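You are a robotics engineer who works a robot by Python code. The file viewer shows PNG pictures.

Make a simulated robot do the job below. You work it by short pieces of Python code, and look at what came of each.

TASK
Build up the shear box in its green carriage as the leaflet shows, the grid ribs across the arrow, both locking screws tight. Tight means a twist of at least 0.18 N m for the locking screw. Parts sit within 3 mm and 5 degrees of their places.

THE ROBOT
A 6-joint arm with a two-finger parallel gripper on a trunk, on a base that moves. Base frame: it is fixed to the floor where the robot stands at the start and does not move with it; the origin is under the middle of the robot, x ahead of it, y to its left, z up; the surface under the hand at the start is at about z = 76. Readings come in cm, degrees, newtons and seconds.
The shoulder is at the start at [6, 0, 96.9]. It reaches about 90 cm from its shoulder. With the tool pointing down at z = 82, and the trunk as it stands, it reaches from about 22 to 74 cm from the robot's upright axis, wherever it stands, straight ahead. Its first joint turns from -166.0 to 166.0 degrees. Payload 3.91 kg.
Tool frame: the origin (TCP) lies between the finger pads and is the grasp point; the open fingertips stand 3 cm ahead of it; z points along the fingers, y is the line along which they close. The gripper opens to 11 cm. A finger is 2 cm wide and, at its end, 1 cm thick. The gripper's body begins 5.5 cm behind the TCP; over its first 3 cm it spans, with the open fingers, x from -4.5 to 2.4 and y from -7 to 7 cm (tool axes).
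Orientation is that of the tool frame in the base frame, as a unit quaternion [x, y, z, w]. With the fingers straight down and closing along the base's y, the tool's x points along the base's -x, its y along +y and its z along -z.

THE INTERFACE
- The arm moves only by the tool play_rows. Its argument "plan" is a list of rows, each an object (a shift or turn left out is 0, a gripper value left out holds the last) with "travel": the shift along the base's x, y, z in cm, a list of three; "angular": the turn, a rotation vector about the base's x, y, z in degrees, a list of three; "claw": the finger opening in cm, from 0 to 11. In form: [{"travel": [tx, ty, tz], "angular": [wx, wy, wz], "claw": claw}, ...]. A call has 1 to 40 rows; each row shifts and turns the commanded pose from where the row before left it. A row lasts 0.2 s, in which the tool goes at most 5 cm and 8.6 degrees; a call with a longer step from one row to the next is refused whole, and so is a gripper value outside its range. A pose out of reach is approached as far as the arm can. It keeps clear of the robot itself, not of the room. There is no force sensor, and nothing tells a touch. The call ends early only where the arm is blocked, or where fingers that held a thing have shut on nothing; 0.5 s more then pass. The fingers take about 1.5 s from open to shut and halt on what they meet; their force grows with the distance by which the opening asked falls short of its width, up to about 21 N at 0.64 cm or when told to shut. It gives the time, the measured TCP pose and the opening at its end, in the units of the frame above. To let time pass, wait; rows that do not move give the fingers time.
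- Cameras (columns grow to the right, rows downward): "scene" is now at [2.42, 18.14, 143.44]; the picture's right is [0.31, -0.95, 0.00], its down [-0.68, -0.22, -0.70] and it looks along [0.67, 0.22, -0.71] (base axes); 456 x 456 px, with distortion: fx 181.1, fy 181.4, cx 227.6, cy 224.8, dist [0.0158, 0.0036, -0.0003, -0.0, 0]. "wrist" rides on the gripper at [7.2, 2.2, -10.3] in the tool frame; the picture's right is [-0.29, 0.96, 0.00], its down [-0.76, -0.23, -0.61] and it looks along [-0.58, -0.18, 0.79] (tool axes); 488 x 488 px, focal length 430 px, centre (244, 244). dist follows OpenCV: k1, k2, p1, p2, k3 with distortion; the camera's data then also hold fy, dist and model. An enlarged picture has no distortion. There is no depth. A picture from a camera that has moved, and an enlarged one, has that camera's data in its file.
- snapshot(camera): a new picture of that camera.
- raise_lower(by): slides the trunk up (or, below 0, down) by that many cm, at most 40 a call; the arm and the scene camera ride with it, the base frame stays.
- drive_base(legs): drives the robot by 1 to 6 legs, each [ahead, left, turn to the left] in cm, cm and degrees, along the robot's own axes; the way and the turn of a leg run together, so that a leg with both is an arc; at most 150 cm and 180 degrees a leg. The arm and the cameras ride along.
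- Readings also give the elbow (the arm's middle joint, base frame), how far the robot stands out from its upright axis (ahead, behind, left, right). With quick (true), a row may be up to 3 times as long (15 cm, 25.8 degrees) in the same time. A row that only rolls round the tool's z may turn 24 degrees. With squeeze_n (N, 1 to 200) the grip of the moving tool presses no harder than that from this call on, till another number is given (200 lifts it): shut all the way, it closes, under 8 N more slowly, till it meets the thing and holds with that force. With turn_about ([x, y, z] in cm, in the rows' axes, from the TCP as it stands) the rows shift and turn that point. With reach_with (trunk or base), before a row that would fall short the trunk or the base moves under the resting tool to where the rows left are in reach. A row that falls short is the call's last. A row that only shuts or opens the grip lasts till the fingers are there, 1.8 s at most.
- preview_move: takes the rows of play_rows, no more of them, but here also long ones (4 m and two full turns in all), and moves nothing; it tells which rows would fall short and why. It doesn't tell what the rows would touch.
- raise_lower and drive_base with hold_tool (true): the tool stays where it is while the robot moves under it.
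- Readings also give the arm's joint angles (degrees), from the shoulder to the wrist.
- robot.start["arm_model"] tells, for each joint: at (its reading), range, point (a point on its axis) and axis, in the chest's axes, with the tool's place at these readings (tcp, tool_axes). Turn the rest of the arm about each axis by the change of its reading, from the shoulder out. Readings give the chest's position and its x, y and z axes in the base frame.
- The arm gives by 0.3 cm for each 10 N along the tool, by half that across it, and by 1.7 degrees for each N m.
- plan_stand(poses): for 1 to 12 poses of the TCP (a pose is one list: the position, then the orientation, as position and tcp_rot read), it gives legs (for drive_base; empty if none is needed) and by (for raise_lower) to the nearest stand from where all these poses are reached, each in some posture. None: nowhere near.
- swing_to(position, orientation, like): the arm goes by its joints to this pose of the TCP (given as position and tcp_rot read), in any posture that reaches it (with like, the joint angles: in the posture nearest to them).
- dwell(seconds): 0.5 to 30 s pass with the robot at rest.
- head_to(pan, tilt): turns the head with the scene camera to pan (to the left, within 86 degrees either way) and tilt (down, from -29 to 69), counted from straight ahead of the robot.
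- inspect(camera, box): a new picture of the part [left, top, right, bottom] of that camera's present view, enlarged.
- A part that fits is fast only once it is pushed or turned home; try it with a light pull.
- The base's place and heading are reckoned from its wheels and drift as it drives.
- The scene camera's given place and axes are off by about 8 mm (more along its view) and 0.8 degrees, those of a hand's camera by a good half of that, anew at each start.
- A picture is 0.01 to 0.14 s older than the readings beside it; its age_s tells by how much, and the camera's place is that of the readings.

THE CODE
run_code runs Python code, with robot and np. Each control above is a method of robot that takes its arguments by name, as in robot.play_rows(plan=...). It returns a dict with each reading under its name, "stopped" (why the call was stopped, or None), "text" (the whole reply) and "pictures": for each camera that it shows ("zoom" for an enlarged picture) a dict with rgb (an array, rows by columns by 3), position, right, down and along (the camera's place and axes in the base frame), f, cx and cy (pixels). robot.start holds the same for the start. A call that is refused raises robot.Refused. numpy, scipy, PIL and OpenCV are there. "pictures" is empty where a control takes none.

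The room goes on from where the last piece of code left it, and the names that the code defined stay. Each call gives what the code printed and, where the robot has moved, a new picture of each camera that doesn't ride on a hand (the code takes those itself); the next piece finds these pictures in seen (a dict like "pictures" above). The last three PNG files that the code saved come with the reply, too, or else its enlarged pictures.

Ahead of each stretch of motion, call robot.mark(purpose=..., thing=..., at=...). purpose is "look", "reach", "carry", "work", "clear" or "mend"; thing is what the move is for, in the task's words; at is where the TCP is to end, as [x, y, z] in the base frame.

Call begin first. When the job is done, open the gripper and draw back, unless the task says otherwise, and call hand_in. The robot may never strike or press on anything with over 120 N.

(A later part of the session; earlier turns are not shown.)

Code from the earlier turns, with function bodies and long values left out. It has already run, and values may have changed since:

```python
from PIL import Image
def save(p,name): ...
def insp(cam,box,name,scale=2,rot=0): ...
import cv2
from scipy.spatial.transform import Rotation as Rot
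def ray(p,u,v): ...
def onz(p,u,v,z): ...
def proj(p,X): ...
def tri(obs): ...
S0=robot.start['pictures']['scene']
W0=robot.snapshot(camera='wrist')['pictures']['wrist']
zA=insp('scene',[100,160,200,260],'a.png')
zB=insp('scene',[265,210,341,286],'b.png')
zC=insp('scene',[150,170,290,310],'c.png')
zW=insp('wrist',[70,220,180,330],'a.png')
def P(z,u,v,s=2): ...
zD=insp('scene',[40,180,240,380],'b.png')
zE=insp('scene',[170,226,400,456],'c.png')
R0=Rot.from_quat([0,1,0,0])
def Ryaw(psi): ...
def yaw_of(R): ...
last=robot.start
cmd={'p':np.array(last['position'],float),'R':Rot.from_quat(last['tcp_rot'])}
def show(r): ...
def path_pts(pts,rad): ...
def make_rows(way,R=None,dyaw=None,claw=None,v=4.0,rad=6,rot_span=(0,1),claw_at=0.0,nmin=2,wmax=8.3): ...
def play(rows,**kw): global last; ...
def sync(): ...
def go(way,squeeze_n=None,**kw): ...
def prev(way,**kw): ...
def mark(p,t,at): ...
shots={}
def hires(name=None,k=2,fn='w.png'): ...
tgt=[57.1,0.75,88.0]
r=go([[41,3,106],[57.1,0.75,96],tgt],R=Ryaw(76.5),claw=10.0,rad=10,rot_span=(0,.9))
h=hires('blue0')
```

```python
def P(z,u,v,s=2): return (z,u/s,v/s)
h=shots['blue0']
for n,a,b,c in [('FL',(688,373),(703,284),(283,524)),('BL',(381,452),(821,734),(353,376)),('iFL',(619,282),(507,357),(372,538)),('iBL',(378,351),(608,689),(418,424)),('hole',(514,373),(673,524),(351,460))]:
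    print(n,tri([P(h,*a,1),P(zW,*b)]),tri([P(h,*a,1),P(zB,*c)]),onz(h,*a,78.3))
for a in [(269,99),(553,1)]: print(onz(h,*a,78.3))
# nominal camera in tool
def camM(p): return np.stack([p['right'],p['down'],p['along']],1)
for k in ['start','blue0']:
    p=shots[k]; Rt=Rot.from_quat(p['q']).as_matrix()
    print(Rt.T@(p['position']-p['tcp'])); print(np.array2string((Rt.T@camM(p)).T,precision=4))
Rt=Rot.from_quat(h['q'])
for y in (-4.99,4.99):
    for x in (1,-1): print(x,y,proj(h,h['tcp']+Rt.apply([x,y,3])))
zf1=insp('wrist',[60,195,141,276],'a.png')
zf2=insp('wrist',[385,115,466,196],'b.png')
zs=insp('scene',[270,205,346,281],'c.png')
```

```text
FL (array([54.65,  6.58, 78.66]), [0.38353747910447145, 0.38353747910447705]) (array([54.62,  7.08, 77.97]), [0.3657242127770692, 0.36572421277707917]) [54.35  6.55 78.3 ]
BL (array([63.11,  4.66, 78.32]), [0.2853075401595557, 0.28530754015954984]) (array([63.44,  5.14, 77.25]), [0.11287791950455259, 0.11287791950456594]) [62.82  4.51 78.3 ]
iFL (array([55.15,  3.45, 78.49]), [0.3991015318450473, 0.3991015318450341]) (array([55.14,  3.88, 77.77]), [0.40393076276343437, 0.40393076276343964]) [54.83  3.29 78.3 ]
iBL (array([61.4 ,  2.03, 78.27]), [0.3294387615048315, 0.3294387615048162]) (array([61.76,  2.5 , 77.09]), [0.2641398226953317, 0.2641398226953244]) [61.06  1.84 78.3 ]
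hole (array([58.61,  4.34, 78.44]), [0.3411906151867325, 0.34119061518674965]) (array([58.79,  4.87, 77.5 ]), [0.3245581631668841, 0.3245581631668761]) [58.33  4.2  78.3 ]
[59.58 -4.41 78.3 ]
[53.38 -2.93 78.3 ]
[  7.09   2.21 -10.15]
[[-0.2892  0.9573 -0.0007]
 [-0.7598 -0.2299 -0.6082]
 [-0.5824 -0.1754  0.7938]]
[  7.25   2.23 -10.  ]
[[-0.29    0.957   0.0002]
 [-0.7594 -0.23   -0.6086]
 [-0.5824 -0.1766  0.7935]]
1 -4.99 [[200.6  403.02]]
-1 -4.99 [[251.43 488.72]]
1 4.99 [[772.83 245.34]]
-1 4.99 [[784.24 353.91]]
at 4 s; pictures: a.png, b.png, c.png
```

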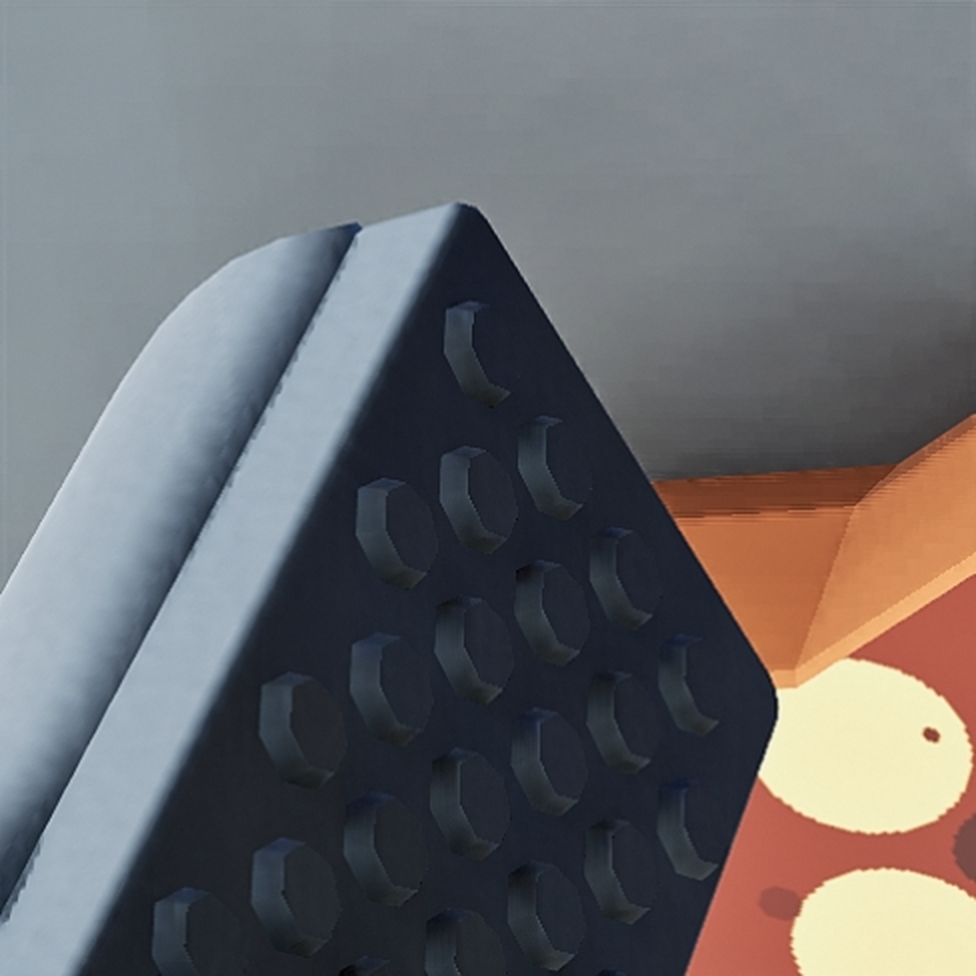

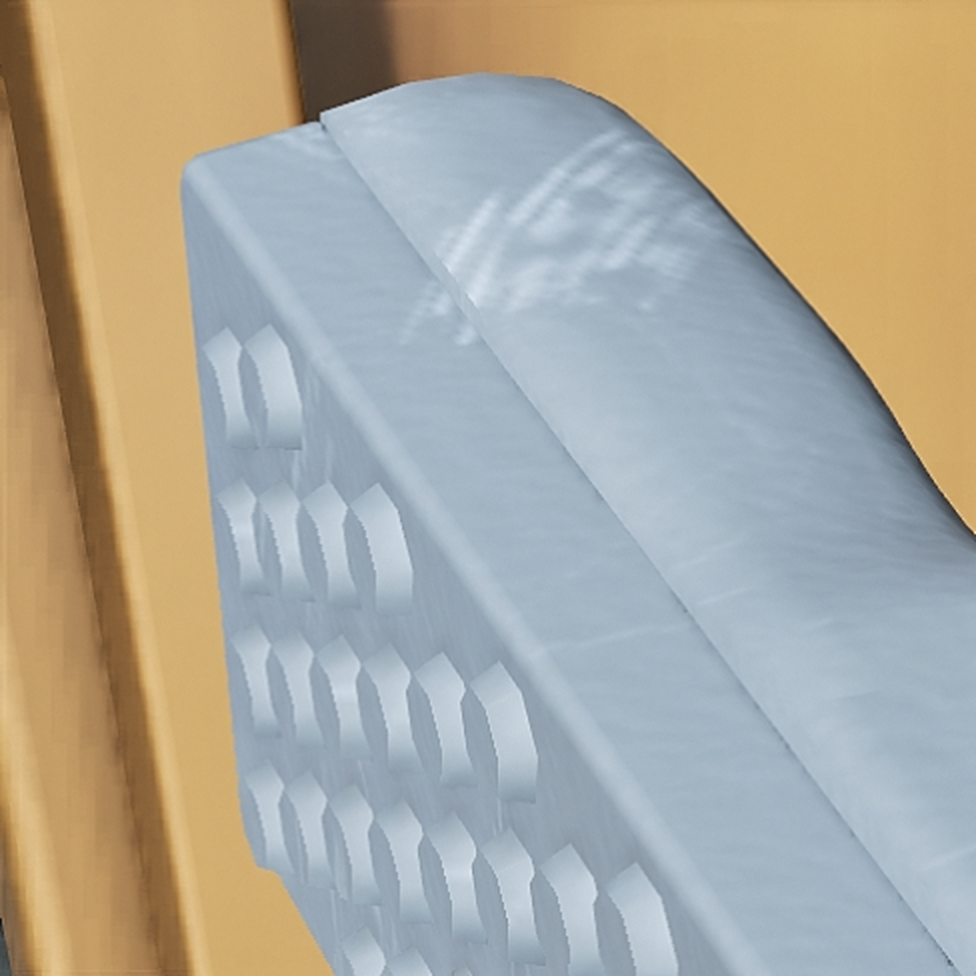

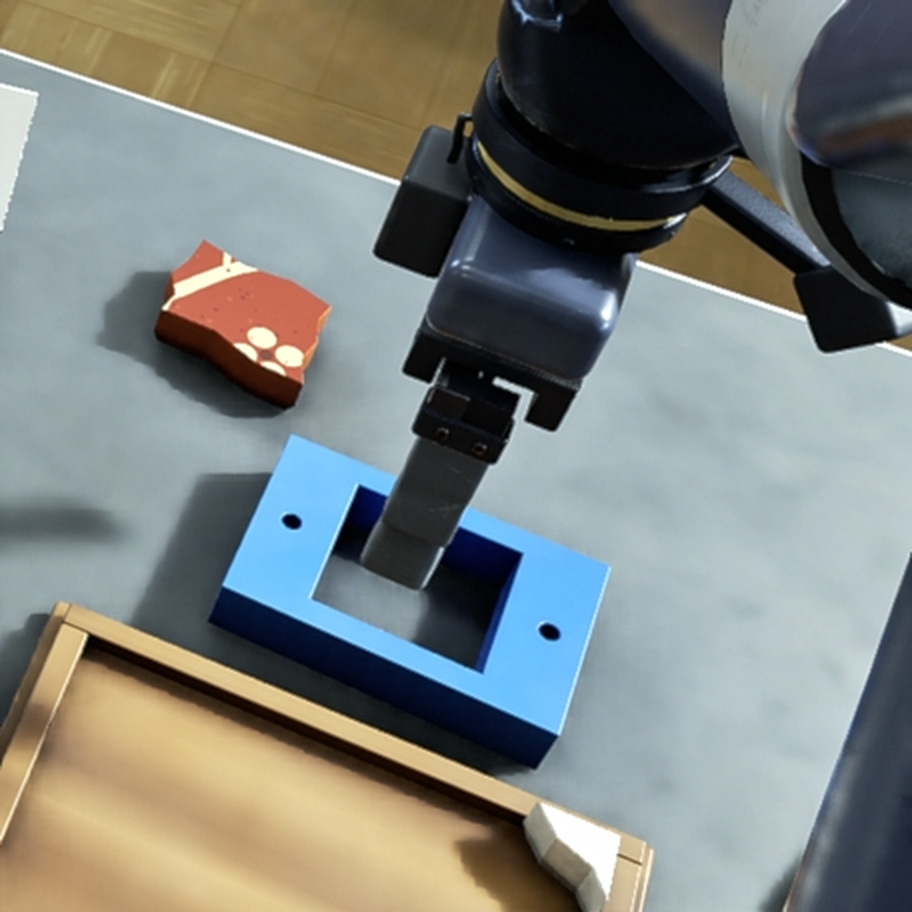

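```python
from scipy.optimize import least_squares
Cn=np.array([7.2,2.2,-10.3])
Mn=Rot.from_matrix(np.array([[-0.2896,0.9571,0.0],[-0.7596,-0.2299,-0.6084],[-0.5824,-0.1762,0.7936]]).T).as_matrix()
def toolpose(p):
    Rt=Rot.from_matrix(camM(p)@Mn.T).as_matrix(); return np.array(p['position'])-Rt@Cn,Rt
cal=np.zeros(6)
def cc(p,c=None,dp=None,tool=False):
    c=cal if c is None else c
    t,Rt=toolpose(p)
    if dp is not None:
        t=t+dp[:3]; Rt=Rot.from_rotvec(np.radians(dp[3:])).as_matrix()@Rt
    if tool: t=np.zeros(3); Rt=np.eye(3)
    M=Rt@Rot.from_rotvec(np.radians(c[3:6])).as_matrix()@Mn
    q=dict(p); q['position']=t+Rt@(Cn+c[:3]); q['right'],q['down'],q['along']=M.T
    return q
for k in shots:
    t,Rt=toolpose(shots[k]); print(k,t,shots[k]['tcp'],shots[k]['cmdp'],yaw_of(Rot.from_matrix(Rt)),np.degrees(Rt[:2,2]))
def crop(p,box,fn,s=4):
    im=Image.fromarray(p['rgb']).crop(box); im.resize((int(im.width*s),int(im.height*s)),Image.BICUBIC).save(fn)
crop(shots['start'],(100,390,300,590),'a.png',4); crop(shots['start'],(776,200,976,400),'b.png',4)
```

```text
start [ 35.64  24.07 107.42] [ 35.53  24.05 107.57] [ 35.53  24.05 107.57] 0.02671052940530724 [-0.   -0.07]
blue0 [56.98  0.51 87.97] [57.01  0.56 88.27] [57.1   0.75 88.  ] 76.3307783083775 [-0.18 -0.3 ]
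at 4 s; pictures: a.png, b.png
```

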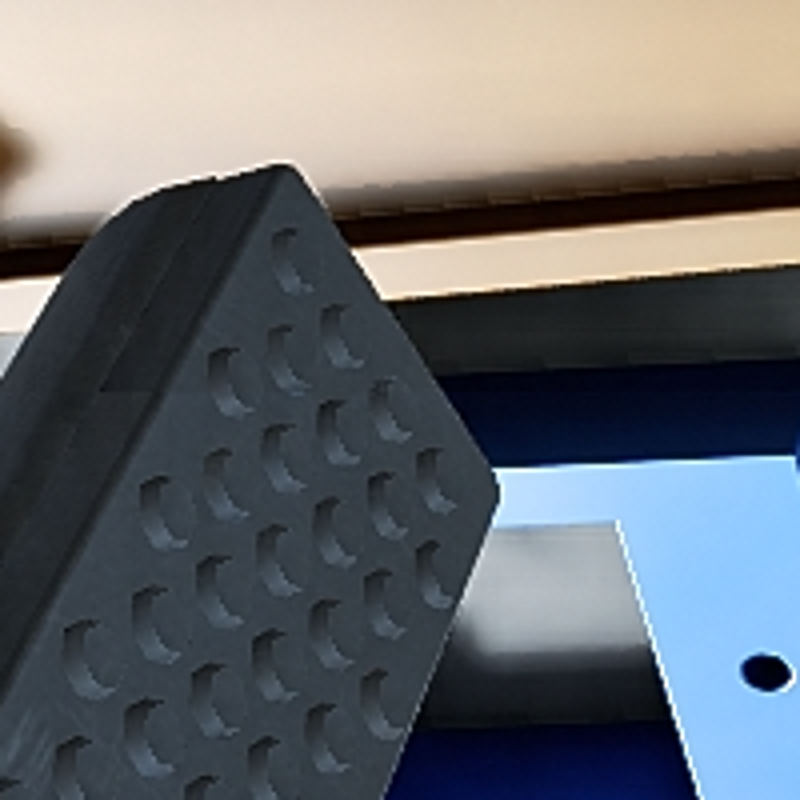

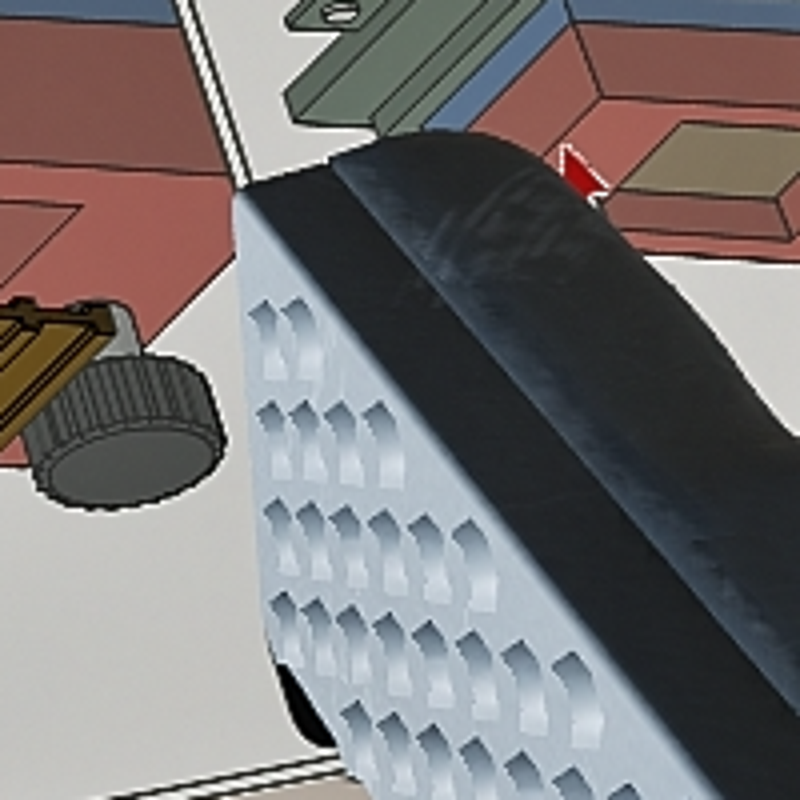

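```python
h=shots['blue0']; h0=shots['start']
fing=[(9.98,-1,1,(198.0,422.8)),(9.98,-1,-1,(250.0,506.6)),(9.98,1,1,(799.8,256.6)),(9.98,1,-1,(810.4,368.6)),
      (11,-1,1,(100+290/4,390+160/4)),(11,-1,-1,(100+504/4,390+493/4)),(11,1,1,(776+232/4,200+190/4)),(11,1,-1,(776+266/4,200+645/4))]
def bluept(b,lx,ly,dz=0):
    a=np.radians(b[3]); return np.array([b[0]+lx*np.cos(a)-ly*np.sin(a),b[1]+lx*np.sin(a)+ly*np.cos(a),b[2]+dz])
def res(x):
    c=x[:6]; g,fw,fz=x[6:9]; b=x[9:13]; W,L,I,H,Hh=x[13:18]; r=[]
    r+=list(c[:3]/0.4)+list(c[3:]/0.4)+[(g-0.05)/0.05,(fw-1)/0.04,(fz-3)/0.05,(b[2]-H-76)/0.3]
    q=cc(h,c,tool=True)
    for w,sy,sx,uv in fing: r+=list((proj(q,[sx*fw,sy*(w/2+g),fz])[0]-uv)/1.0)
    d1=x[18:24];d2=x[24:30]
    for d in (d1,d2): r+=list(d[:3]/0.08)+list(d[3:]/0.1)
    q1=cc(h,c,d1);q2=cc(zW,c,d2)
    for l,a,bb in [((-W,L,0),(688,373),(703,284)),((W,L,0),(381,452),(821,734)),((-I,I,0),(619,282),(507,357)),((I,I,0),(378,351),(608,689)),((0,Hh,0),(514,373),(673,524)),((I,-I,0),(269,99),None),((-I,-I,0),(553,1),None),((-W,L,-H),None,(736,175)),((W,L,-H),None,(846,620))]:
        X=bluept(b,*l)
        if a: r+=list((proj(q1,X)[0]-a)/1.0)
        if bb: r+=list((proj(q2,X)[0]*2-bb)/2.0)
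    return np.array(r)
x0=np.r_[np.zeros(6),0.05,1,3,57.2,-0.4,78.3,-13.5,4.2,6,3.05,2.4,4.6,np.zeros(12)]
s=least_squares(res,x0); sd=np.sqrt(np.diag(np.linalg.inv(s.jac.T@s.jac)))
print(s.x,'\n',sd,'\n',s.fun); cal=s.x[:6].copy()
```

```text
[  0.04   0.15   0.9    0.91   0.05   0.62   0.08   0.99   2.98  57.27  -0.86  78.24 -13.6    4.17   5.95   3.07   2.36   4.67   0.04   0.05  -0.03  -0.01
  -0.     0.01  -0.04  -0.05   0.03  -0.05  -0.02  -0.07] 
 [0.07 0.05 0.11 0.15 0.17 0.1  0.04 0.01 0.05 0.09 0.09 0.13 0.14 0.02 0.03 0.02 0.04 0.03 0.07 0.08 0.07 0.1  0.1  0.09 0.07 0.08 0.08 0.1  0.09 0.09] 
 [ 0.1   0.37  2.26  2.28  0.12  1.55  0.65 -0.24 -0.35 -0.38 -0.03 -0.59  0.68  0.92 -0.47  0.84 -0.12 -0.34 -0.56 -0.65  0.17  0.37  0.48  0.31  0.1  -1.03
  0.45  0.66 -0.32 -0.07 -0.02  0.14 -0.45 -0.66  0.42 -0.51 -0.15 -0.68 -1.18 -0.05  0.15 -0.19 -0.42 -0.48 -0.18  0.53  0.86  0.69 -0.51  0.16  0.52 -0.44
 -0.61 -0.64  0.42 -0.16  0.01 -0.05 -0.25  1.18 -0.   -0.72  0.32 -0.22  0.57  0.49]
at 4 s; pictures: none, as the robot has not moved
```

```python
def now():
    p=robot.snapshot(camera='wrist')['pictures']['wrist']; t,Rt=toolpose(p); return t,Rot.from_matrix(Rt)
def pnow():
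    t,R=now(); print('cam-tcp',t,'yaw %.2f'%yaw_of(R),'tilt',np.degrees(R.apply([0,0,1])[:2]),'minus cmd',t-cmd['p']); return t,R
mark('reach','blue lower half of the shear box',[57.3,-0.8,80.2])
go([[57.35,-0.7,84],[57.35,-0.7,80.2]],R=Ryaw(76.5),v=2.0,rad=2)
pnow()
h=hires('blue1')
```

```text
t 5.6 pos [57.36, -0.91, 80.28] yaw 76.35 tilt [-0.36 -0.28] w 9.98 stop None 
  j [0.9, 49.6, 0.0, 76.1, -0.3, 54.5, -77.2] cmd [57.35 -0.7  80.2 ] 76.50 chest [0.1, -0.04, 96.89]
cam-tcp [57.41 -0.83 80.18] yaw 76.36 tilt [-0.3  -0.26] minus cmd [ 0.06 -0.13 -0.02]
at 6 s; pictures: scene, w.png
```

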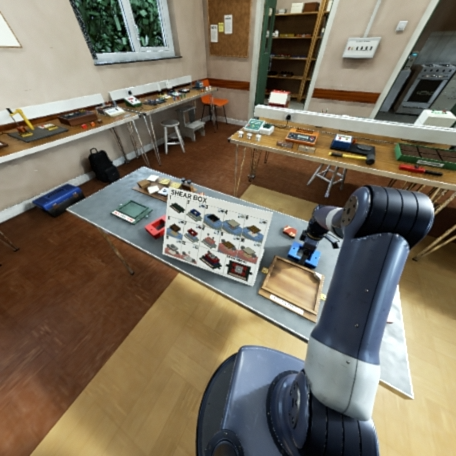

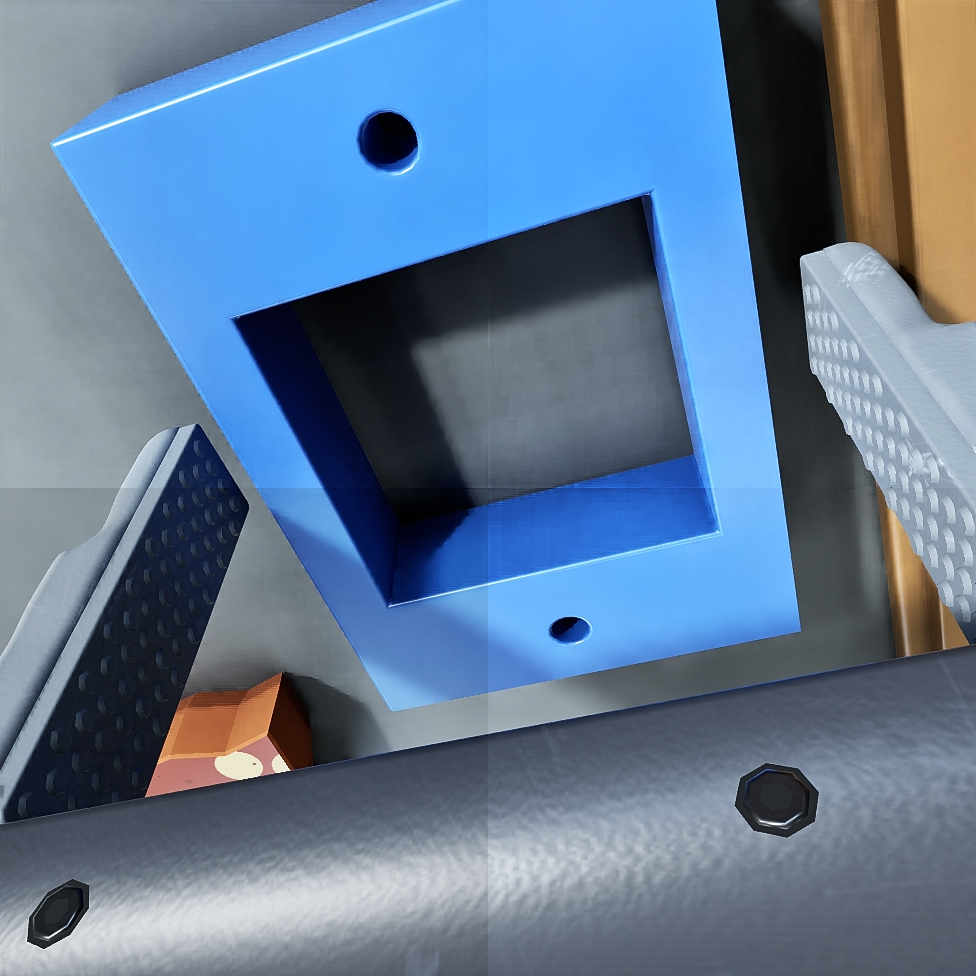

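```python
h1=shots['blue1']; h=shots['blue0']
obsB={'blue0':{'FL':(688,373),'BL':(381,452),'iFL':(619,282),'iBL':(378,351),'hL':(514,373),'iBR':(269,99),'iFR':(553,1)},
 'blue1':{'FL':(801,631),'BL':(392,711),'iFL':(719,532),'iBL':(389,606),'hL':(570.5,630.5),'iBR':(233,318),'iFR':(651,192),'BR':(51,146),'hR':(389,142),'iFLb':(692,454)},
 'zW':{k:(u/2,v/2) for k,(u,v) in {'FL':(703,284),'BL':(821,734),'iFL':(507,357),'iBL':(608,689),'hL':(673,524),'FLb':(736,175),'BLb':(846,620)}.items()}}
shots['zW']=zW
def res(x,usef=False):
    c=x[:6]; g,fw,fz=x[6:9]; b=x[9:13]; W,L,I,H,Hh=x[13:18]; fs=x[18]; r=[]
    M={'FL':(-W,L,0),'BL':(W,L,0),'iFL':(-I,I,0),'iBL':(I,I,0),'hL':(0,Hh,0),'hR':(0,-Hh,0),'iBR':(I,-I,0),'iFR':(-I,-I,0),'BR':(W,-L,0),'FLb':(-W,L,-H),'BLb':(W,L,-H),'iFLb':(-I,I,-H)}
    r+=list(c[:3]/0.6)+list(c[3:]/0.6)+[(g-0.05)/0.05,(fw-1)/0.04,(fz-3)/0.05,(b[2]-H-76)/0.5,fs/(0.03 if usef else 1e-5)]
    q=cc(h,c,tool=True); q['f']=q['f']*(1+fs)
    for w,sy,sx,uv in fing: r+=list((proj(q,[sx*fw,sy*(w/2+g),fz])[0]-uv)/1.0)
    for i,k in enumerate(obsB):
        d=x[19+6*i:25+6*i]; r+=list(d[:3]/0.08)+list(d[3:]/0.1); q=cc(shots[k],c,d); q['f']=q['f']*(1+fs)
        for n,uv in obsB[k].items(): r+=list((proj(q,bluept(b,*M[n]))[0]-uv)/0.8)
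    return np.array(r)
x0=np.r_[np.zeros(6),0.05,1,3,57.2,-0.4,78.3,-13.5,4.2,6,3.05,2.4,4.6,0,np.zeros(18)]
for uf in (True,False):
    s=least_squares(res,x0,args=(uf,)); sd=np.sqrt(np.diag(np.linalg.inv(s.jac.T@s.jac)))
    print(s.cost,s.x[18],sd[18],'\n',s.x,'\n',sd[:19])
cal=s.x[:6].copy()
mark('reach','blue lower half of the shear box',cmd['p'])
play([{'claw':0}])
pnow()
h=hires('blue2')
```

```text
23.70145659798439 -0.00684973165015679 0.005339268530206594 
 [ -0.03   0.1    0.99   0.81   0.12   0.55   0.08   0.99   2.99  57.33  -0.8   78.18 -13.47   4.18   5.96   3.07   2.38   4.69  -0.01   0.09   0.11  -0.05
   0.    -0.03   0.06  -0.09  -0.09   0.01  -0.02   0.04  -0.05  -0.    -0.03   0.04  -0.02  -0.02  -0.02] 
 [0.08 0.05 0.11 0.11 0.12 0.09 0.04 0.01 0.05 0.06 0.07 0.12 0.11 0.02 0.03 0.01 0.02 0.02 0.01]
24.516102602164178 -2.3693024163951284e-08 9.999983290007494e-06 
 [  0.02   0.12   0.94   0.85   0.05   0.59   0.07   0.99   2.99  57.34  -0.8   78.2  -13.52   4.16   5.95   3.06   2.37   4.68  -0.     0.1    0.11  -0.05
  -0.    -0.02   0.05  -0.08  -0.06   0.01  -0.     0.06  -0.04  -0.02  -0.04   0.05  -0.04  -0.02  -0.05] 
 [0.06 0.04 0.11 0.11 0.11 0.08 0.04 0.01 0.05 0.06 0.07 0.12 0.11 0.02 0.02 0.01 0.02 0.02 0.  ]
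t 6.8 pos [57.42, -0.89, 80.25] yaw 76.35 tilt [-0.07  0.09] w 8.39 stop None 
  j [1.0, 49.5, 0.0, 76.3, 0.0, 54.4, -77.5] cmd [57.35 -0.7  80.2 ] 76.50 chest [0.1, -0.04, 96.89]
cam-tcp [57.2  -0.9  80.19] yaw 76.48 tilt [-0.3   0.03] minus cmd [-0.15 -0.2  -0.01]
at 7 s; pictures: scene, w.png
```

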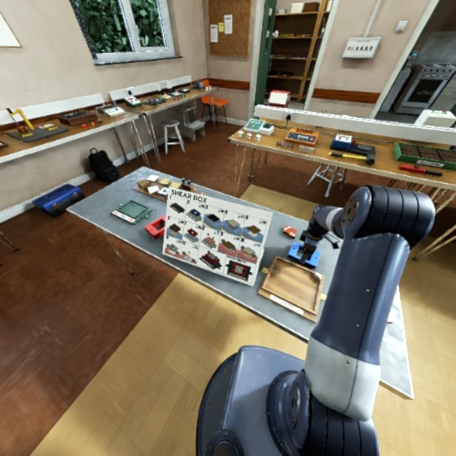

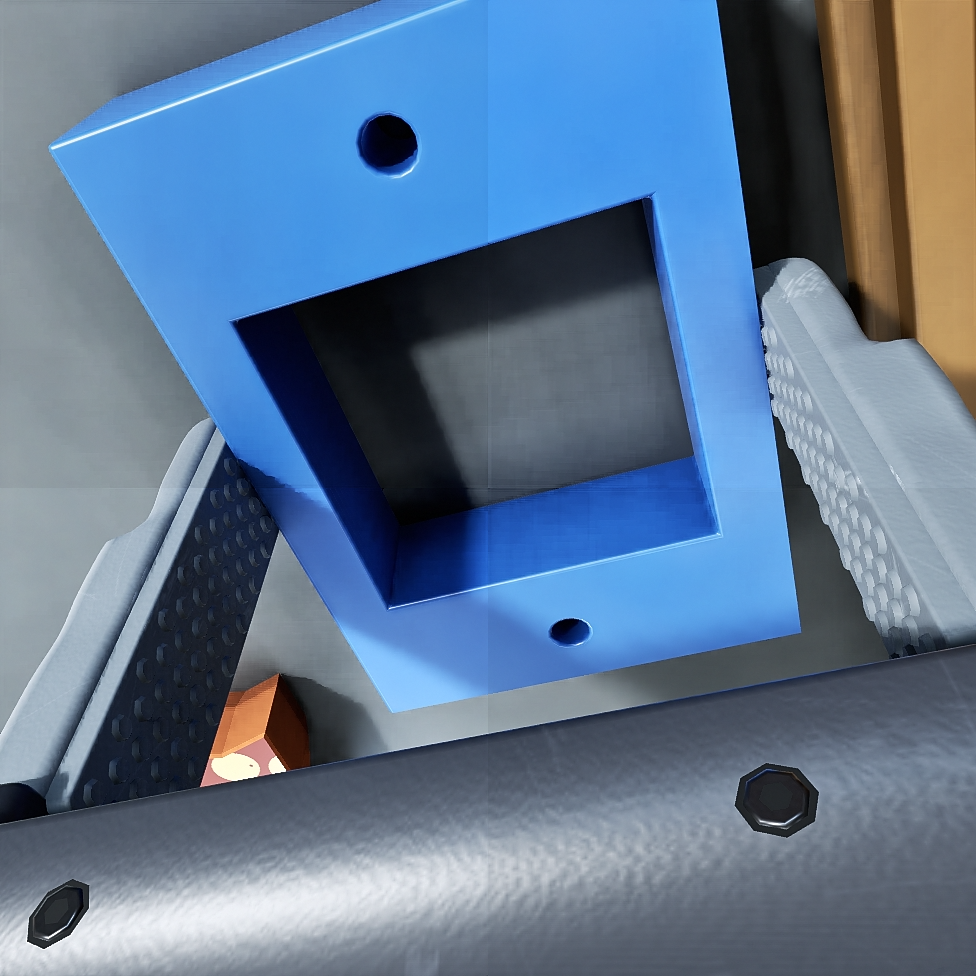

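```python
S=seen['scene']
zA2=insp('scene',[125,160,215,250],'a.png')
zT=insp('scene',[330,320,430,420],'b.png')
A=onz(*P(zD,118,135),75.8); B=onz(S,413,398,75.8); print(A,B)
tv=(A-B)[:2]; tv/=np.linalg.norm(tv); nv=np.array([tv[1],-tv[0]]); print('ang',np.degrees(np.arctan2(nv[1],nv[0])))
def nt(X): return np.array([X[:2]@nv,X[:2]@tv,X[2]])
print('edge',nt(A),nt(B))
print('leg',nt(onz(*P(zD,414,430),0)))
for n,(u,v,z) in dict(stoneFar=(480,166,80),grid1=(588,193,80),grid2=(685,230,80),scr1=(757,175,86),scr2=(811,192,86),soil=(397,205,81.5),stone2=(485,265,80),pad=(586,290,80.5),carr=(297,440,77.7),red=(540,585,79)).items():
    print(n,nt(onz(*P(zA,u,v),z)))
for uv in [(290,490),(350,486),(450,510),(580,568)]:
    print('shelf',onz(*P(zE,*uv),80),onz(*P(zE,*uv),72))
# leaflet plane
a=onz(*P(zC,83,547),75.8);b=onz(*P(zC,670,756),75.8); e=(a-b)/np.linalg.norm(a-b)
for uv,ref in (((122,112),a),):
    o,d=ray(*P(zC,*uv)); X=o+d*((ref-o)@e)/(d@e); print('leaf top',X,nt(X),nt(a),nt(b),np.linalg.norm(X-ref))
```

```text
[ 49.05 128.53  75.8 ] [ 19.84 -27.89  75.8 ]
ang -10.575500839185342
edge [ 24.63 135.35  75.8 ] [ 24.63 -23.77  75.8 ]
leg [ 30.3  129.93   0.  ]
stoneFar [ 67.64 111.2   80.  ]
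grid1 [ 68.66 101.99  80.  ]
grid2 [68.32 93.01 80.  ]
scr1 [68.91 86.01 86.  ]
scr2 [68.96 81.75 86.  ]
soil [ 59.67 110.32  81.5 ]
stone2 [ 58.72 101.93  80.  ]
pad [59.31 93.5  80.5 ]
carr [ 41.69 101.5   77.7 ]
red [38.66 78.5  79.  ]
shelf [15.28 17.67 80.  ] [16.9  17.61 72.  ]
shelf [16.9  13.51 80.  ] [18.73 12.92 72.  ]
shelf [17.7  6.3 80. ] [19.62  4.81 72.  ]
shelf [17.09 -2.65 80.  ] [18.94 -5.28 72.  ]
leaf top [ 54.1   59.91 101.82] [ 42.19  68.82 101.82] [27.16 66.86 75.8 ] [32.58 25.23 75.8 ] 30.10623074441726
at 7 s; pictures: a.png, b.png
```

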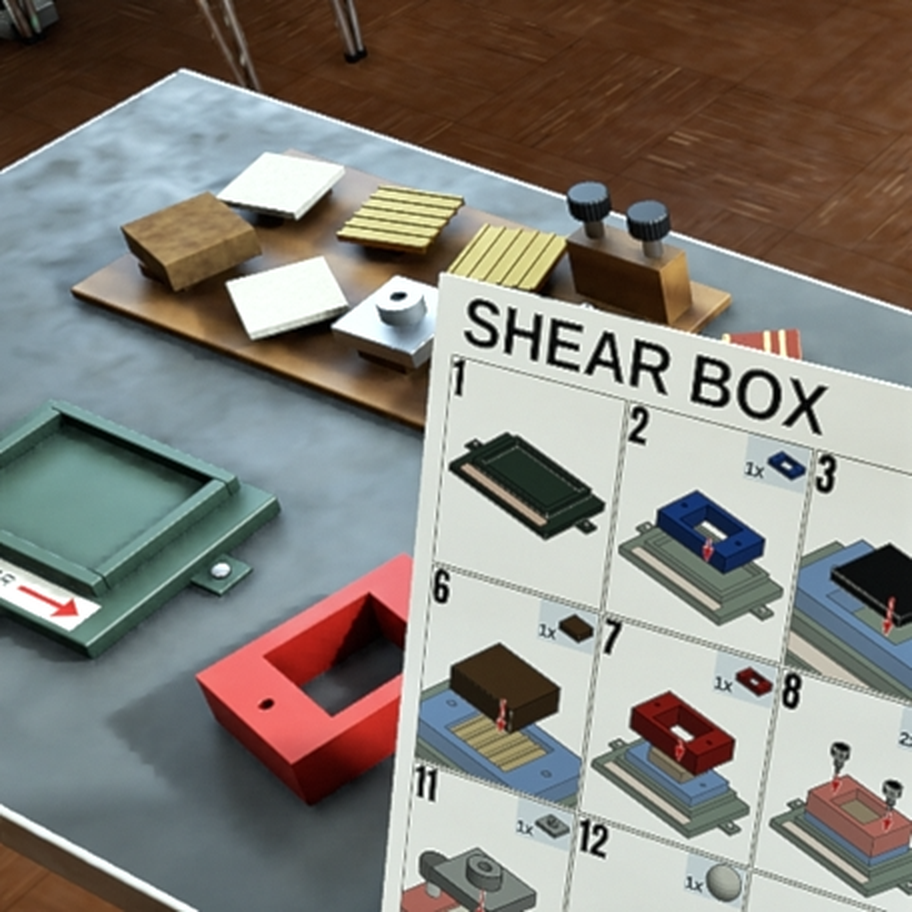

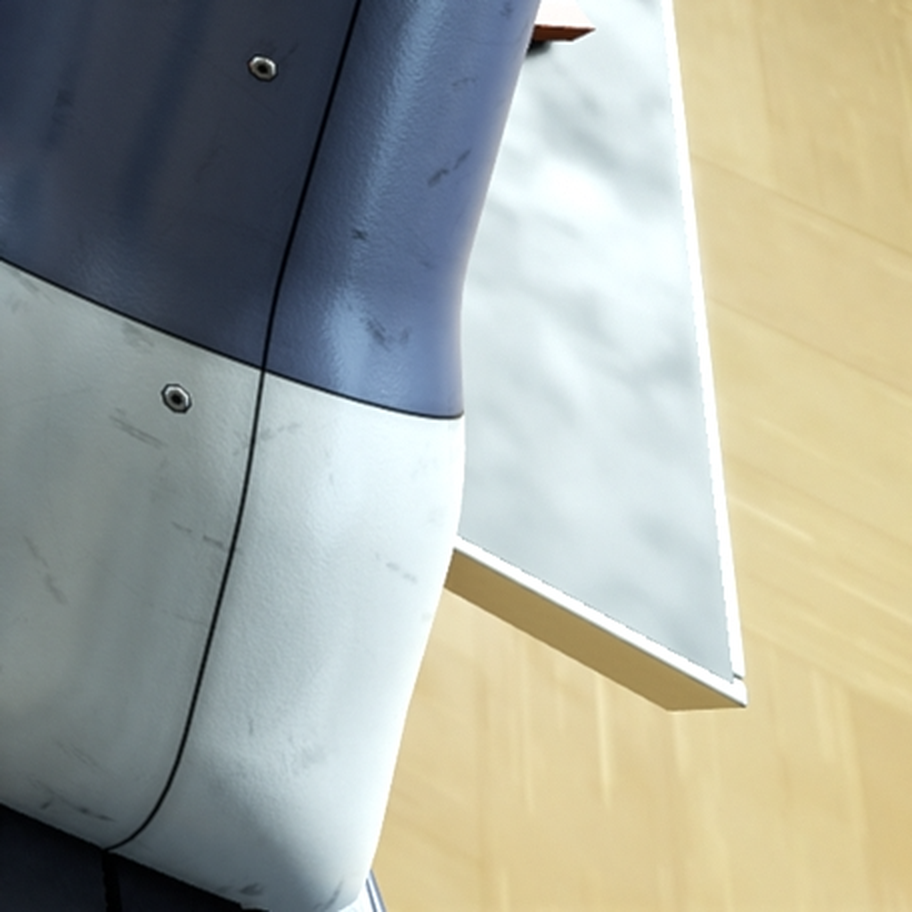

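```python
a=onz(*P(zA,95,480),76.7);b=onz(*P(zA,308,578),76.7); cy=np.degrees(np.arctan2(*(a-b)[1::-1])); print('carriage yaw',cy)
mark('carry','blue lower half of the shear box',[59.6,92.1,81.2])
go([[57.35,-0.7,92],[43,3,113]],R=Ryaw(cy+10.6),v=3.5,rad=8,rot_span=(0.2,1))
h=hires('blue3')
```

```text
carriage yaw 80.3369010315366
t 10.7 pos [42.97, 2.86, 112.92] yaw 90.81 tilt [ 0.08 -0.24] w 8.39 stop None 
  j [-4.4, 9.8, 0.0, 74.6, -0.2, 95.5, -86.4] cmd [ 43.   3. 113.] 90.94 chest [0.05, -0.03, 96.89]
at 11 s; pictures: scene, w.png
```

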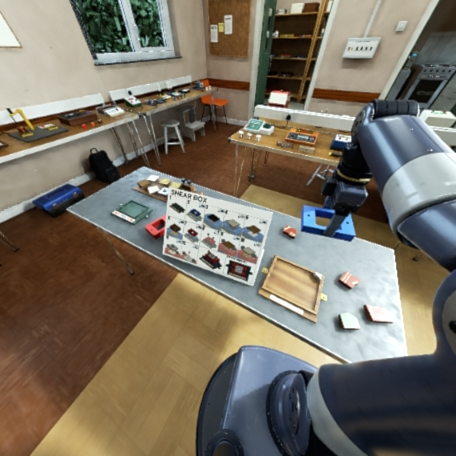

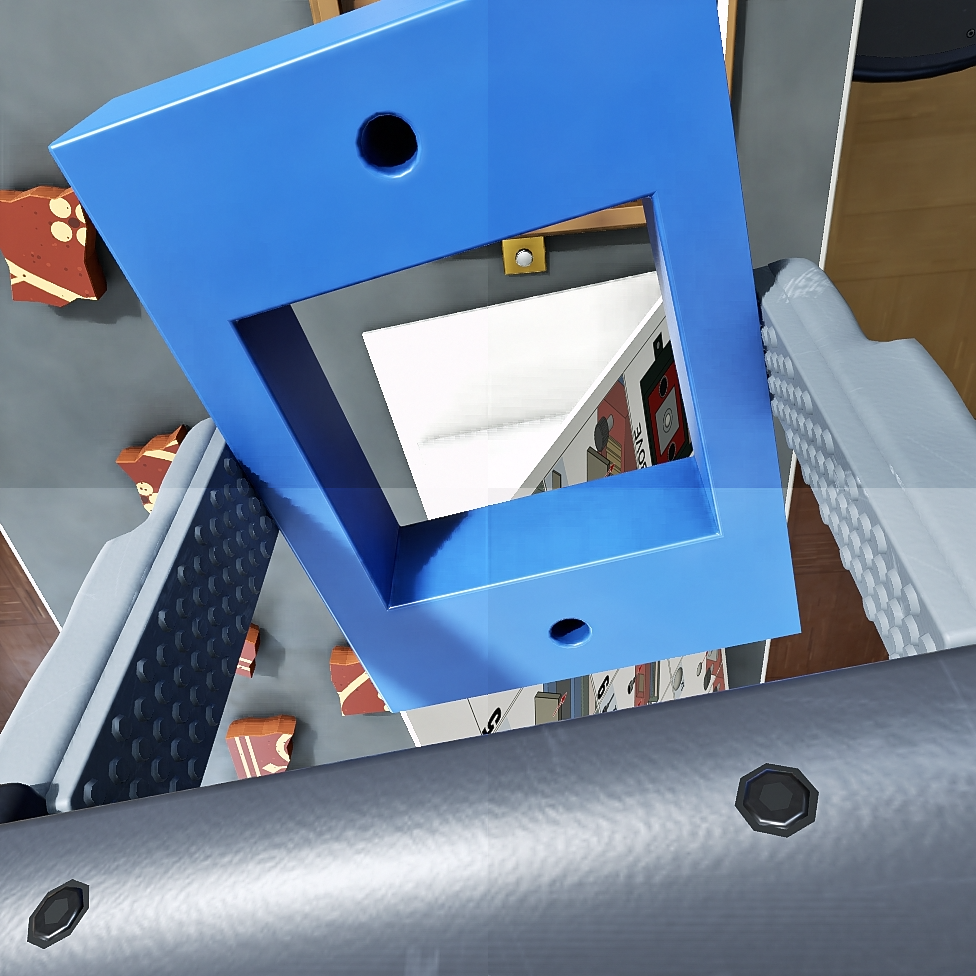

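```python
before=last
last=robot.drive_base(legs=[[8.6,98.2,-10.6]]); print(last['text'])
pnow()
h=hires('blue4')
```

```text
t: 15.9
position: [60.07, 91.0, 113.11]
tcp_rot: [-0.645, 0.764, -0.002, -0.002]
width: 8.39
joint angles: [-4.4, 9.8, 0.0, 74.6, -0.2, 95.5, -86.4]
elbow: [26.32, 94.59, 133.63]
trunk travel left (down, up): [-40.9, 18.1]
robot x, y, heading: [17.3, 96.48, -10.6]
stands out: [48.7, 29.6, 29.6, 29.6]
chest position: [17.37, 96.03, 96.95]
chest axes: [[0.9833, -0.1821, -0.0005], [0.1821, 0.9833, -0.0004], [0.0006, 0.0003, 1.0]]
head pan, tilt: [18.1, 45.5]
cam-tcp [ 59.98  90.87 112.95] yaw 80.23 tilt [-0.08 -0.22] minus cmd [16.97 87.87 -0.05]
at 16 s; pictures: scene, w.png
```

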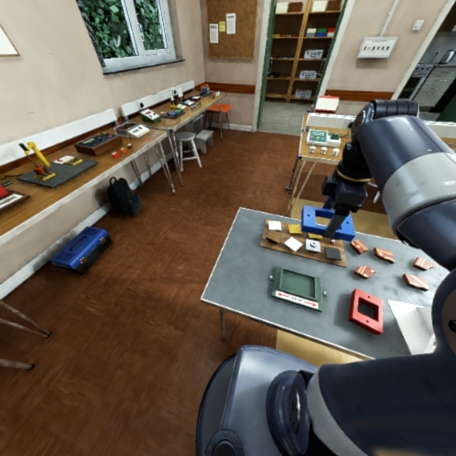

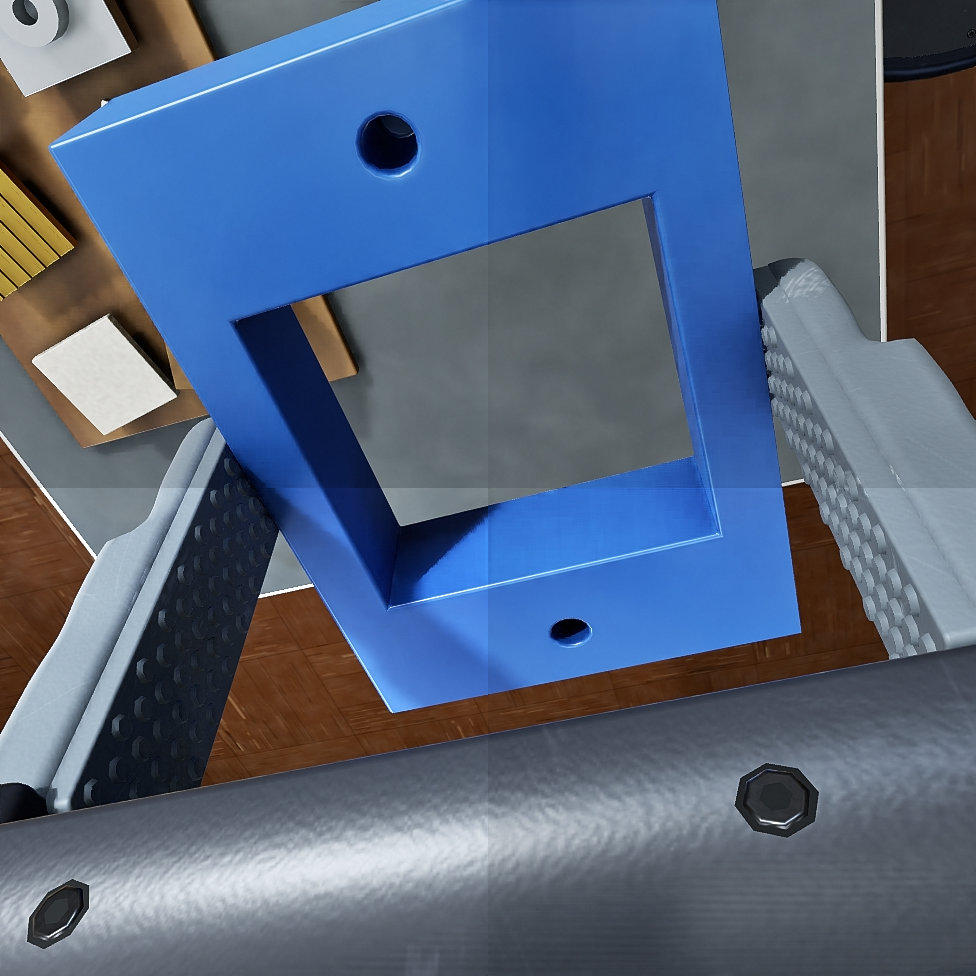

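```python
cmd['p']=np.array([60.05,91.05,113.0]); cmd['R']=Ryaw(80.36)
zC1=insp('scene',[260,250,336,326],'a.png')
zT1=insp('scene',[256,190,356,290],'b.png')
zR1=insp('scene',[335,265,445,375],'c.png')
zH1=insp('scene',[290,180,366,256],'d.png')
import os; os.remove('d.png')
```

```text
at 16 s; pictures: a.png, b.png, c.png
```

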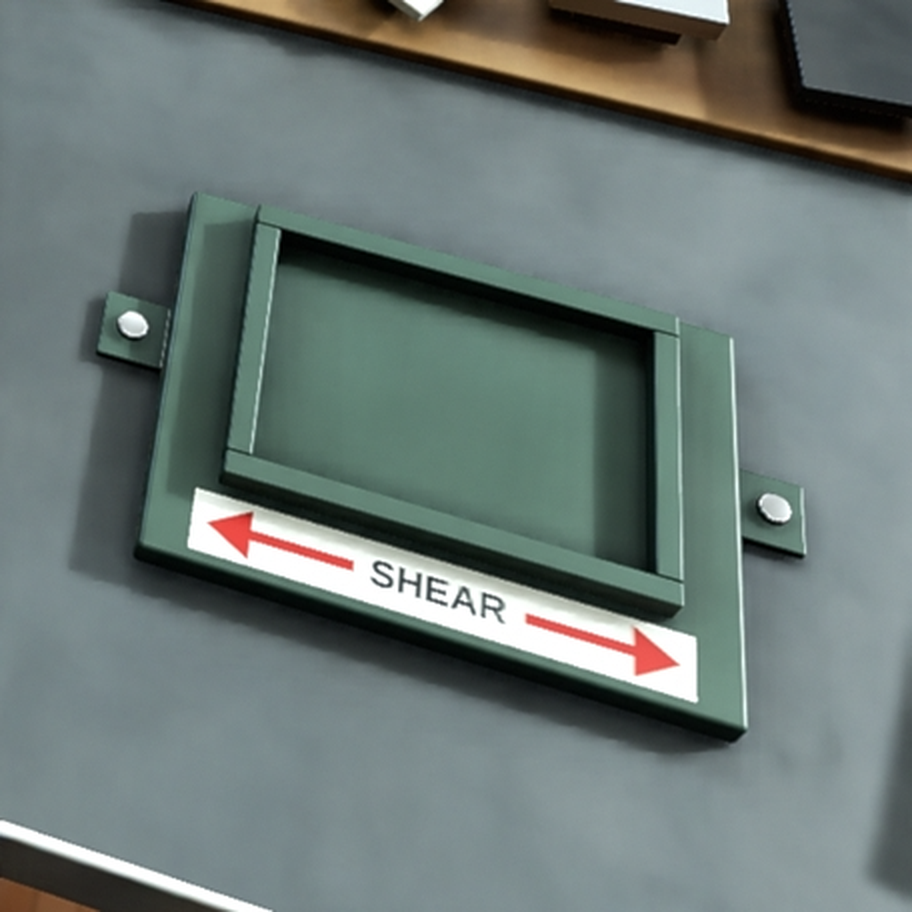

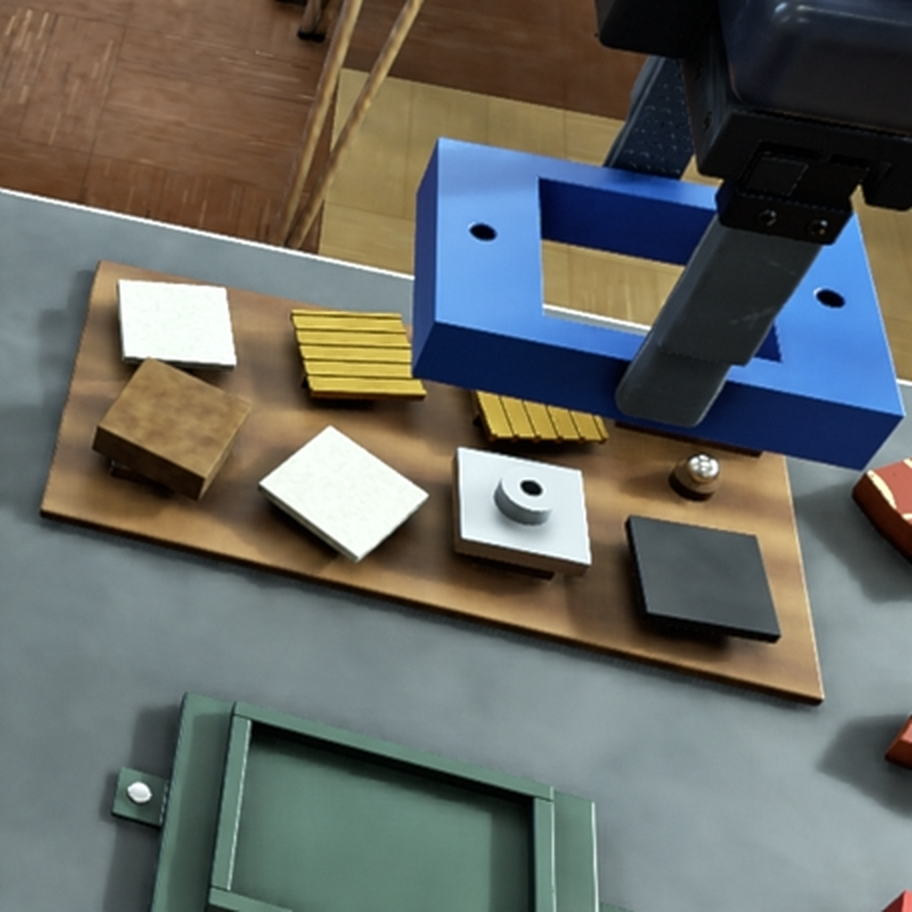

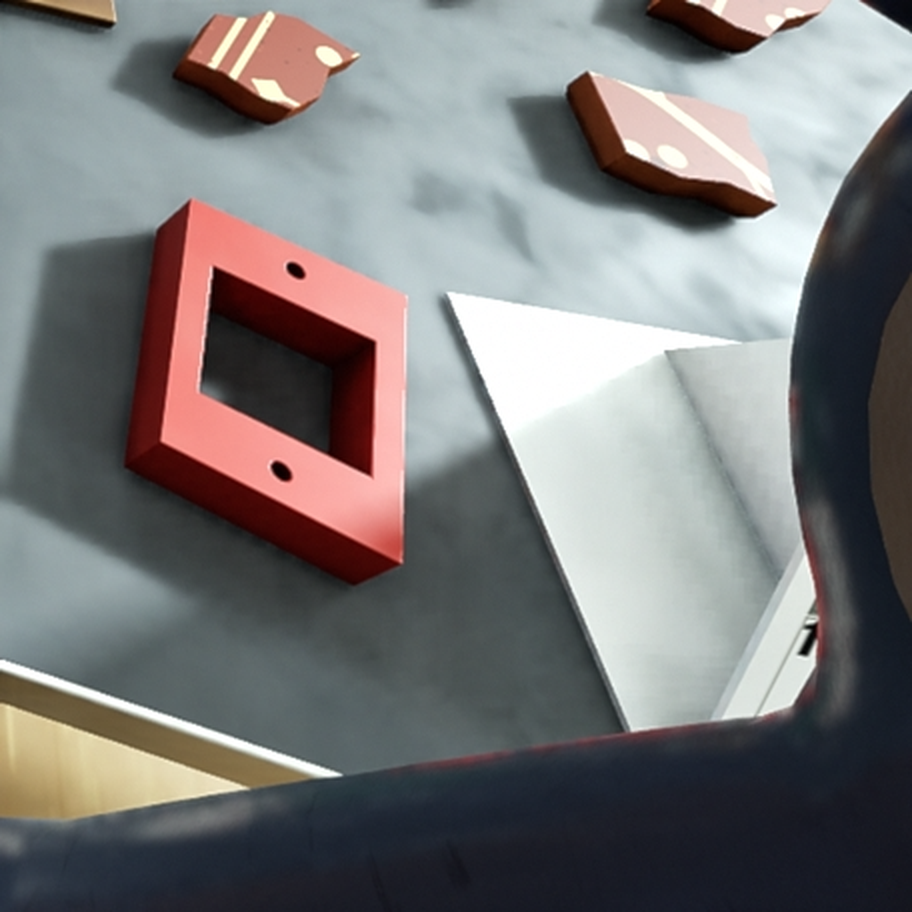

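```python
from scipy.ndimage import map_coordinates, gaussian_filter
def T(pose,X):
    R=Rot.from_euler('z',pose[3],degrees=True)
    if len(pose)>4: R=R*Rot.from_rotvec(np.radians([pose[4],pose[5],0]))
    return R.apply(np.array(X,float))+np.array(pose[:3])
def frame_pts(W=4.2,L=6.0,I=3.1,H=2.4,Hh=4.7):
    M={}
    for n,sx,sy in (('FL',-1,1),('BL',1,1),('FR',-1,-1),('BR',1,-1)):
        M[n]=(sx*W,sy*L,0);M[n+'b']=(sx*W,sy*L,-H);M['i'+n]=(sx*I,sy*I,0);M['i'+n+'b']=(sx*I,sy*I,-H)
    M['hL']=(0,Hh,0);M['hR']=(0,-Hh,0); return M
# hand frame: upright frame at the TCP, X = -tool y (away from robot at yaw 90), Y = -tool x, Z = -tool z
RH=np.array([[0,-1,0],[-1,0,0],[0,0,-1.]])
def hc(p,c=None):
    q=cc(p,c,tool=True)
    for k in ('position','right','down','along'): q[k]=RH@q[k]
    return q
obsH={'FL':(801,633),'BL':(392,713),'iFL':(720,534),'iBL':(389,608),'hL':(570.5,632.5),'iBR':(231,321),'iFR':(653,193),'BR':(49,148),'hR':(388,145),'iFLb':(693,457),'iBLb':(399,527)}
def res(x):
    c=x[:6]; g,fw,fz=x[6:9]; b=x[9:13]; W,L,I,H,Hh=x[13:18]; r=[]
    M=frame_pts(W,L,I,H,Hh)
    r+=list(c[:3]/0.6)+list(c[3:]/0.6)+[(g-0.05)/0.05,(fw-1)/0.04,(fz-3)/0.05,(b[2]-H-76)/0.5,(W-4.2)/0.005]
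    q=cc(shots['blue0'],c,tool=True)
    for w,sy,sx,uv in fing: r+=list((proj(q,[sx*fw,sy*(w/2+g),fz])[0]-uv)/1.0)
    for i,k in enumerate(obsB):
        d=x[24+6*i:30+6*i]; r+=list(d[:3]/0.1)+list(d[3:]/0.1); q=cc(shots[k],c,d)
        for n,uv in obsB[k].items(): r+=list((proj(q,T(b,M[n]))[0]-uv)/1)
    bh=x[18:24]; q=hc(shots['blue4'],c); r+=[bh[0]/0.02,bh[3]/0.05,bh[5]/0.3]
    for n,uv in obsH.items(): r+=list((proj(q,T(bh,M[n]))[0]-uv)/1)
    return np.array(r)
x0=np.r_[cal,0.05,1,3,57.2,-0.4,78.3,-13.5,4.2,6,3.05,2.4,4.6,0,0,-2,0,0,0,np.zeros(18)]
s=least_squares(res,x0); print(s.cost,s.x); cal=s.x[:6].copy(); blueT=s.x[9:13]; blueH=s.x[18:24]
def sc(p,c):
    M=camM(p); q=dict(p); q['position']=np.array(p['position'])+M@c[:3]; M2=M@Rot.from_rotvec(np.radians(c[3:])).as_matrix(); q['right'],q['down'],q['along']=M2.T; return q
o1=dict(BL=(291,435),BR=(610,567),FR=(558,734),FL=(223,584),iBL=(359,485),iBR=(522,553),iFR=(482,672),iFL=(313,598),hL=(291,521),hR=(549,631),FLb=(209,621),FRb=(536,769))
o2=dict(BL=(439,138),FL=(436,321),FR=(904,413),iBL=(539,177),iFL=(544,315),iFR=(781,362),hL=(482,231),hR=(829,298),FLb=(413,374),FRb=(863,471),BLb=(415,194))
M=frame_pts(); t4,R4=toolpose(shots['blue4']); t4=(t4+shots['blue4']['tcp'])/2
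def res(x):
    c=x[:6]; r=list(c[:3]/1.0)+list(c[3:]/1.0)+list(x[6:12]/0.15)
    for n,(u,v) in o1.items(): r+=list(proj(sc(zs,c),T(blueT,M[n])+x[6:9])[0]*2-(u,v))
    for n,(u,v) in o2.items(): r+=list(proj(sc(zT1,c),t4+R4@RH.T@T(blueH,M[n])+x[9:12])[0]*2-(u,v))
    return np.array(r)
s=least_squares(res,np.zeros(12)); print(s.cost,s.x); scal=s.x[:6]
q=sc(zC1,scal)
oc=dict(iBL=(281,229),iBR=(655,330),iFR=(656,574),iFL=(251,455),BL=(259,205),BR=(679,317),FR=(683,606),FL=(225,469))
for n,uv in oc.items(): print(n,onz(*P(q,*uv),77.8))
def res(x):
    b=x[:4]; W,L,wall,H,Hb=x[4:9]; r=[(b[2]-H-Hb-75.8)/0.05]
    for n,sx,sy in (('FL',-1,1),('BL',1,1),('FR',-1,-1),('BR',1,-1)):
        r+=list(proj(q,T(b,(sx*W,sy*L,0)))[0]*2-oc['i'+n]); r+=list(proj(q,T(b,(sx*(W+wall),sy*(L+wall),0)))[0]*2-oc[n])
    r+=list(proj(q,T(b,(-(W+wall),-(L+wall),-H)))[0]*2-(672,619)); r+=list(proj(q,T(b,(-(W+wall),(L+wall),-H)))[0]*2-(221,483))
    r+=list(proj(q,T(b,(-x[9],-x[10],-H)))[0]*2-(747,730)); r+=list(proj(q,T(b,(-x[9],-x[10],-H-Hb)))[0]*2-(733,744))
    return np.array(r)
s=least_squares(res,[59.5,92,77.8,-10,4.3,6.1,0.8,1,1,8,8.5]); print(s.cost,s.x); carr=s.x
```

```text
29.983683471122482 [  0.08   0.14   0.88   0.84  -0.01   0.65   0.1    0.99   2.99  57.37  -0.82  78.14 -13.58   4.2    6.     3.09   2.37   4.72  -0.     0.13  -1.94   0.04
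   0.17  -0.35   0.12   0.07  -0.02  -0.01  -0.02   0.04  -0.06  -0.1   -0.02  -0.01   0.05  -0.04  -0.06   0.03   0.05  -0.    -0.03  -0.01]
31.003176979021163 [ 0.03  0.49 -1.38  0.28  0.53 -0.02  0.16  0.01 -0.04 -0.13  0.02  0.03]
iBL [64.5  94.79 77.8 ]
iBR [62.23 82.75 77.8 ]
iFR [53.76 84.43 77.8 ]
iFL [56.05 96.46 77.8 ]
BL [65.37 95.47 77.8 ]
BR [62.83 81.85 77.8 ]
FR [52.85 83.82 77.8 ]
FL [55.47 97.32 77.8 ]
6.544021883859809 [ 59.09  89.64  77.88 -10.87   4.3    6.12   0.76   0.95   1.13   7.83   8.93]
at 16 s; pictures: none, as the robot has not moved
```

```python
mark('carry','blue lower half of the shear box',[59.07,89.5,81.2])
go([[59.07,89.6,83.0]],R=Ryaw(79.25),v=3.5)
pnow()
h=hires('blue5')
zC2=insp('scene',[260,245,336,321],'a.png')
```

```text
t 18.8 pos [59.16, 89.55, 83.13] yaw 79.38 tilt [-0.18 -0.15] w 8.39 stop None 
  j [-1.9, 29.6, 0.0, 107.1, -0.3, 43.5, -87.6] cmd [59.07 89.6  83.  ] 79.25 chest [17.39, 96.02, 96.95]
cam-tcp [58.96 89.54 83.02] yaw 79.36 tilt [-0.23 -0.24] minus cmd [-0.11 -0.06  0.02]
at 19 s; pictures: scene, w.png, a.png
```

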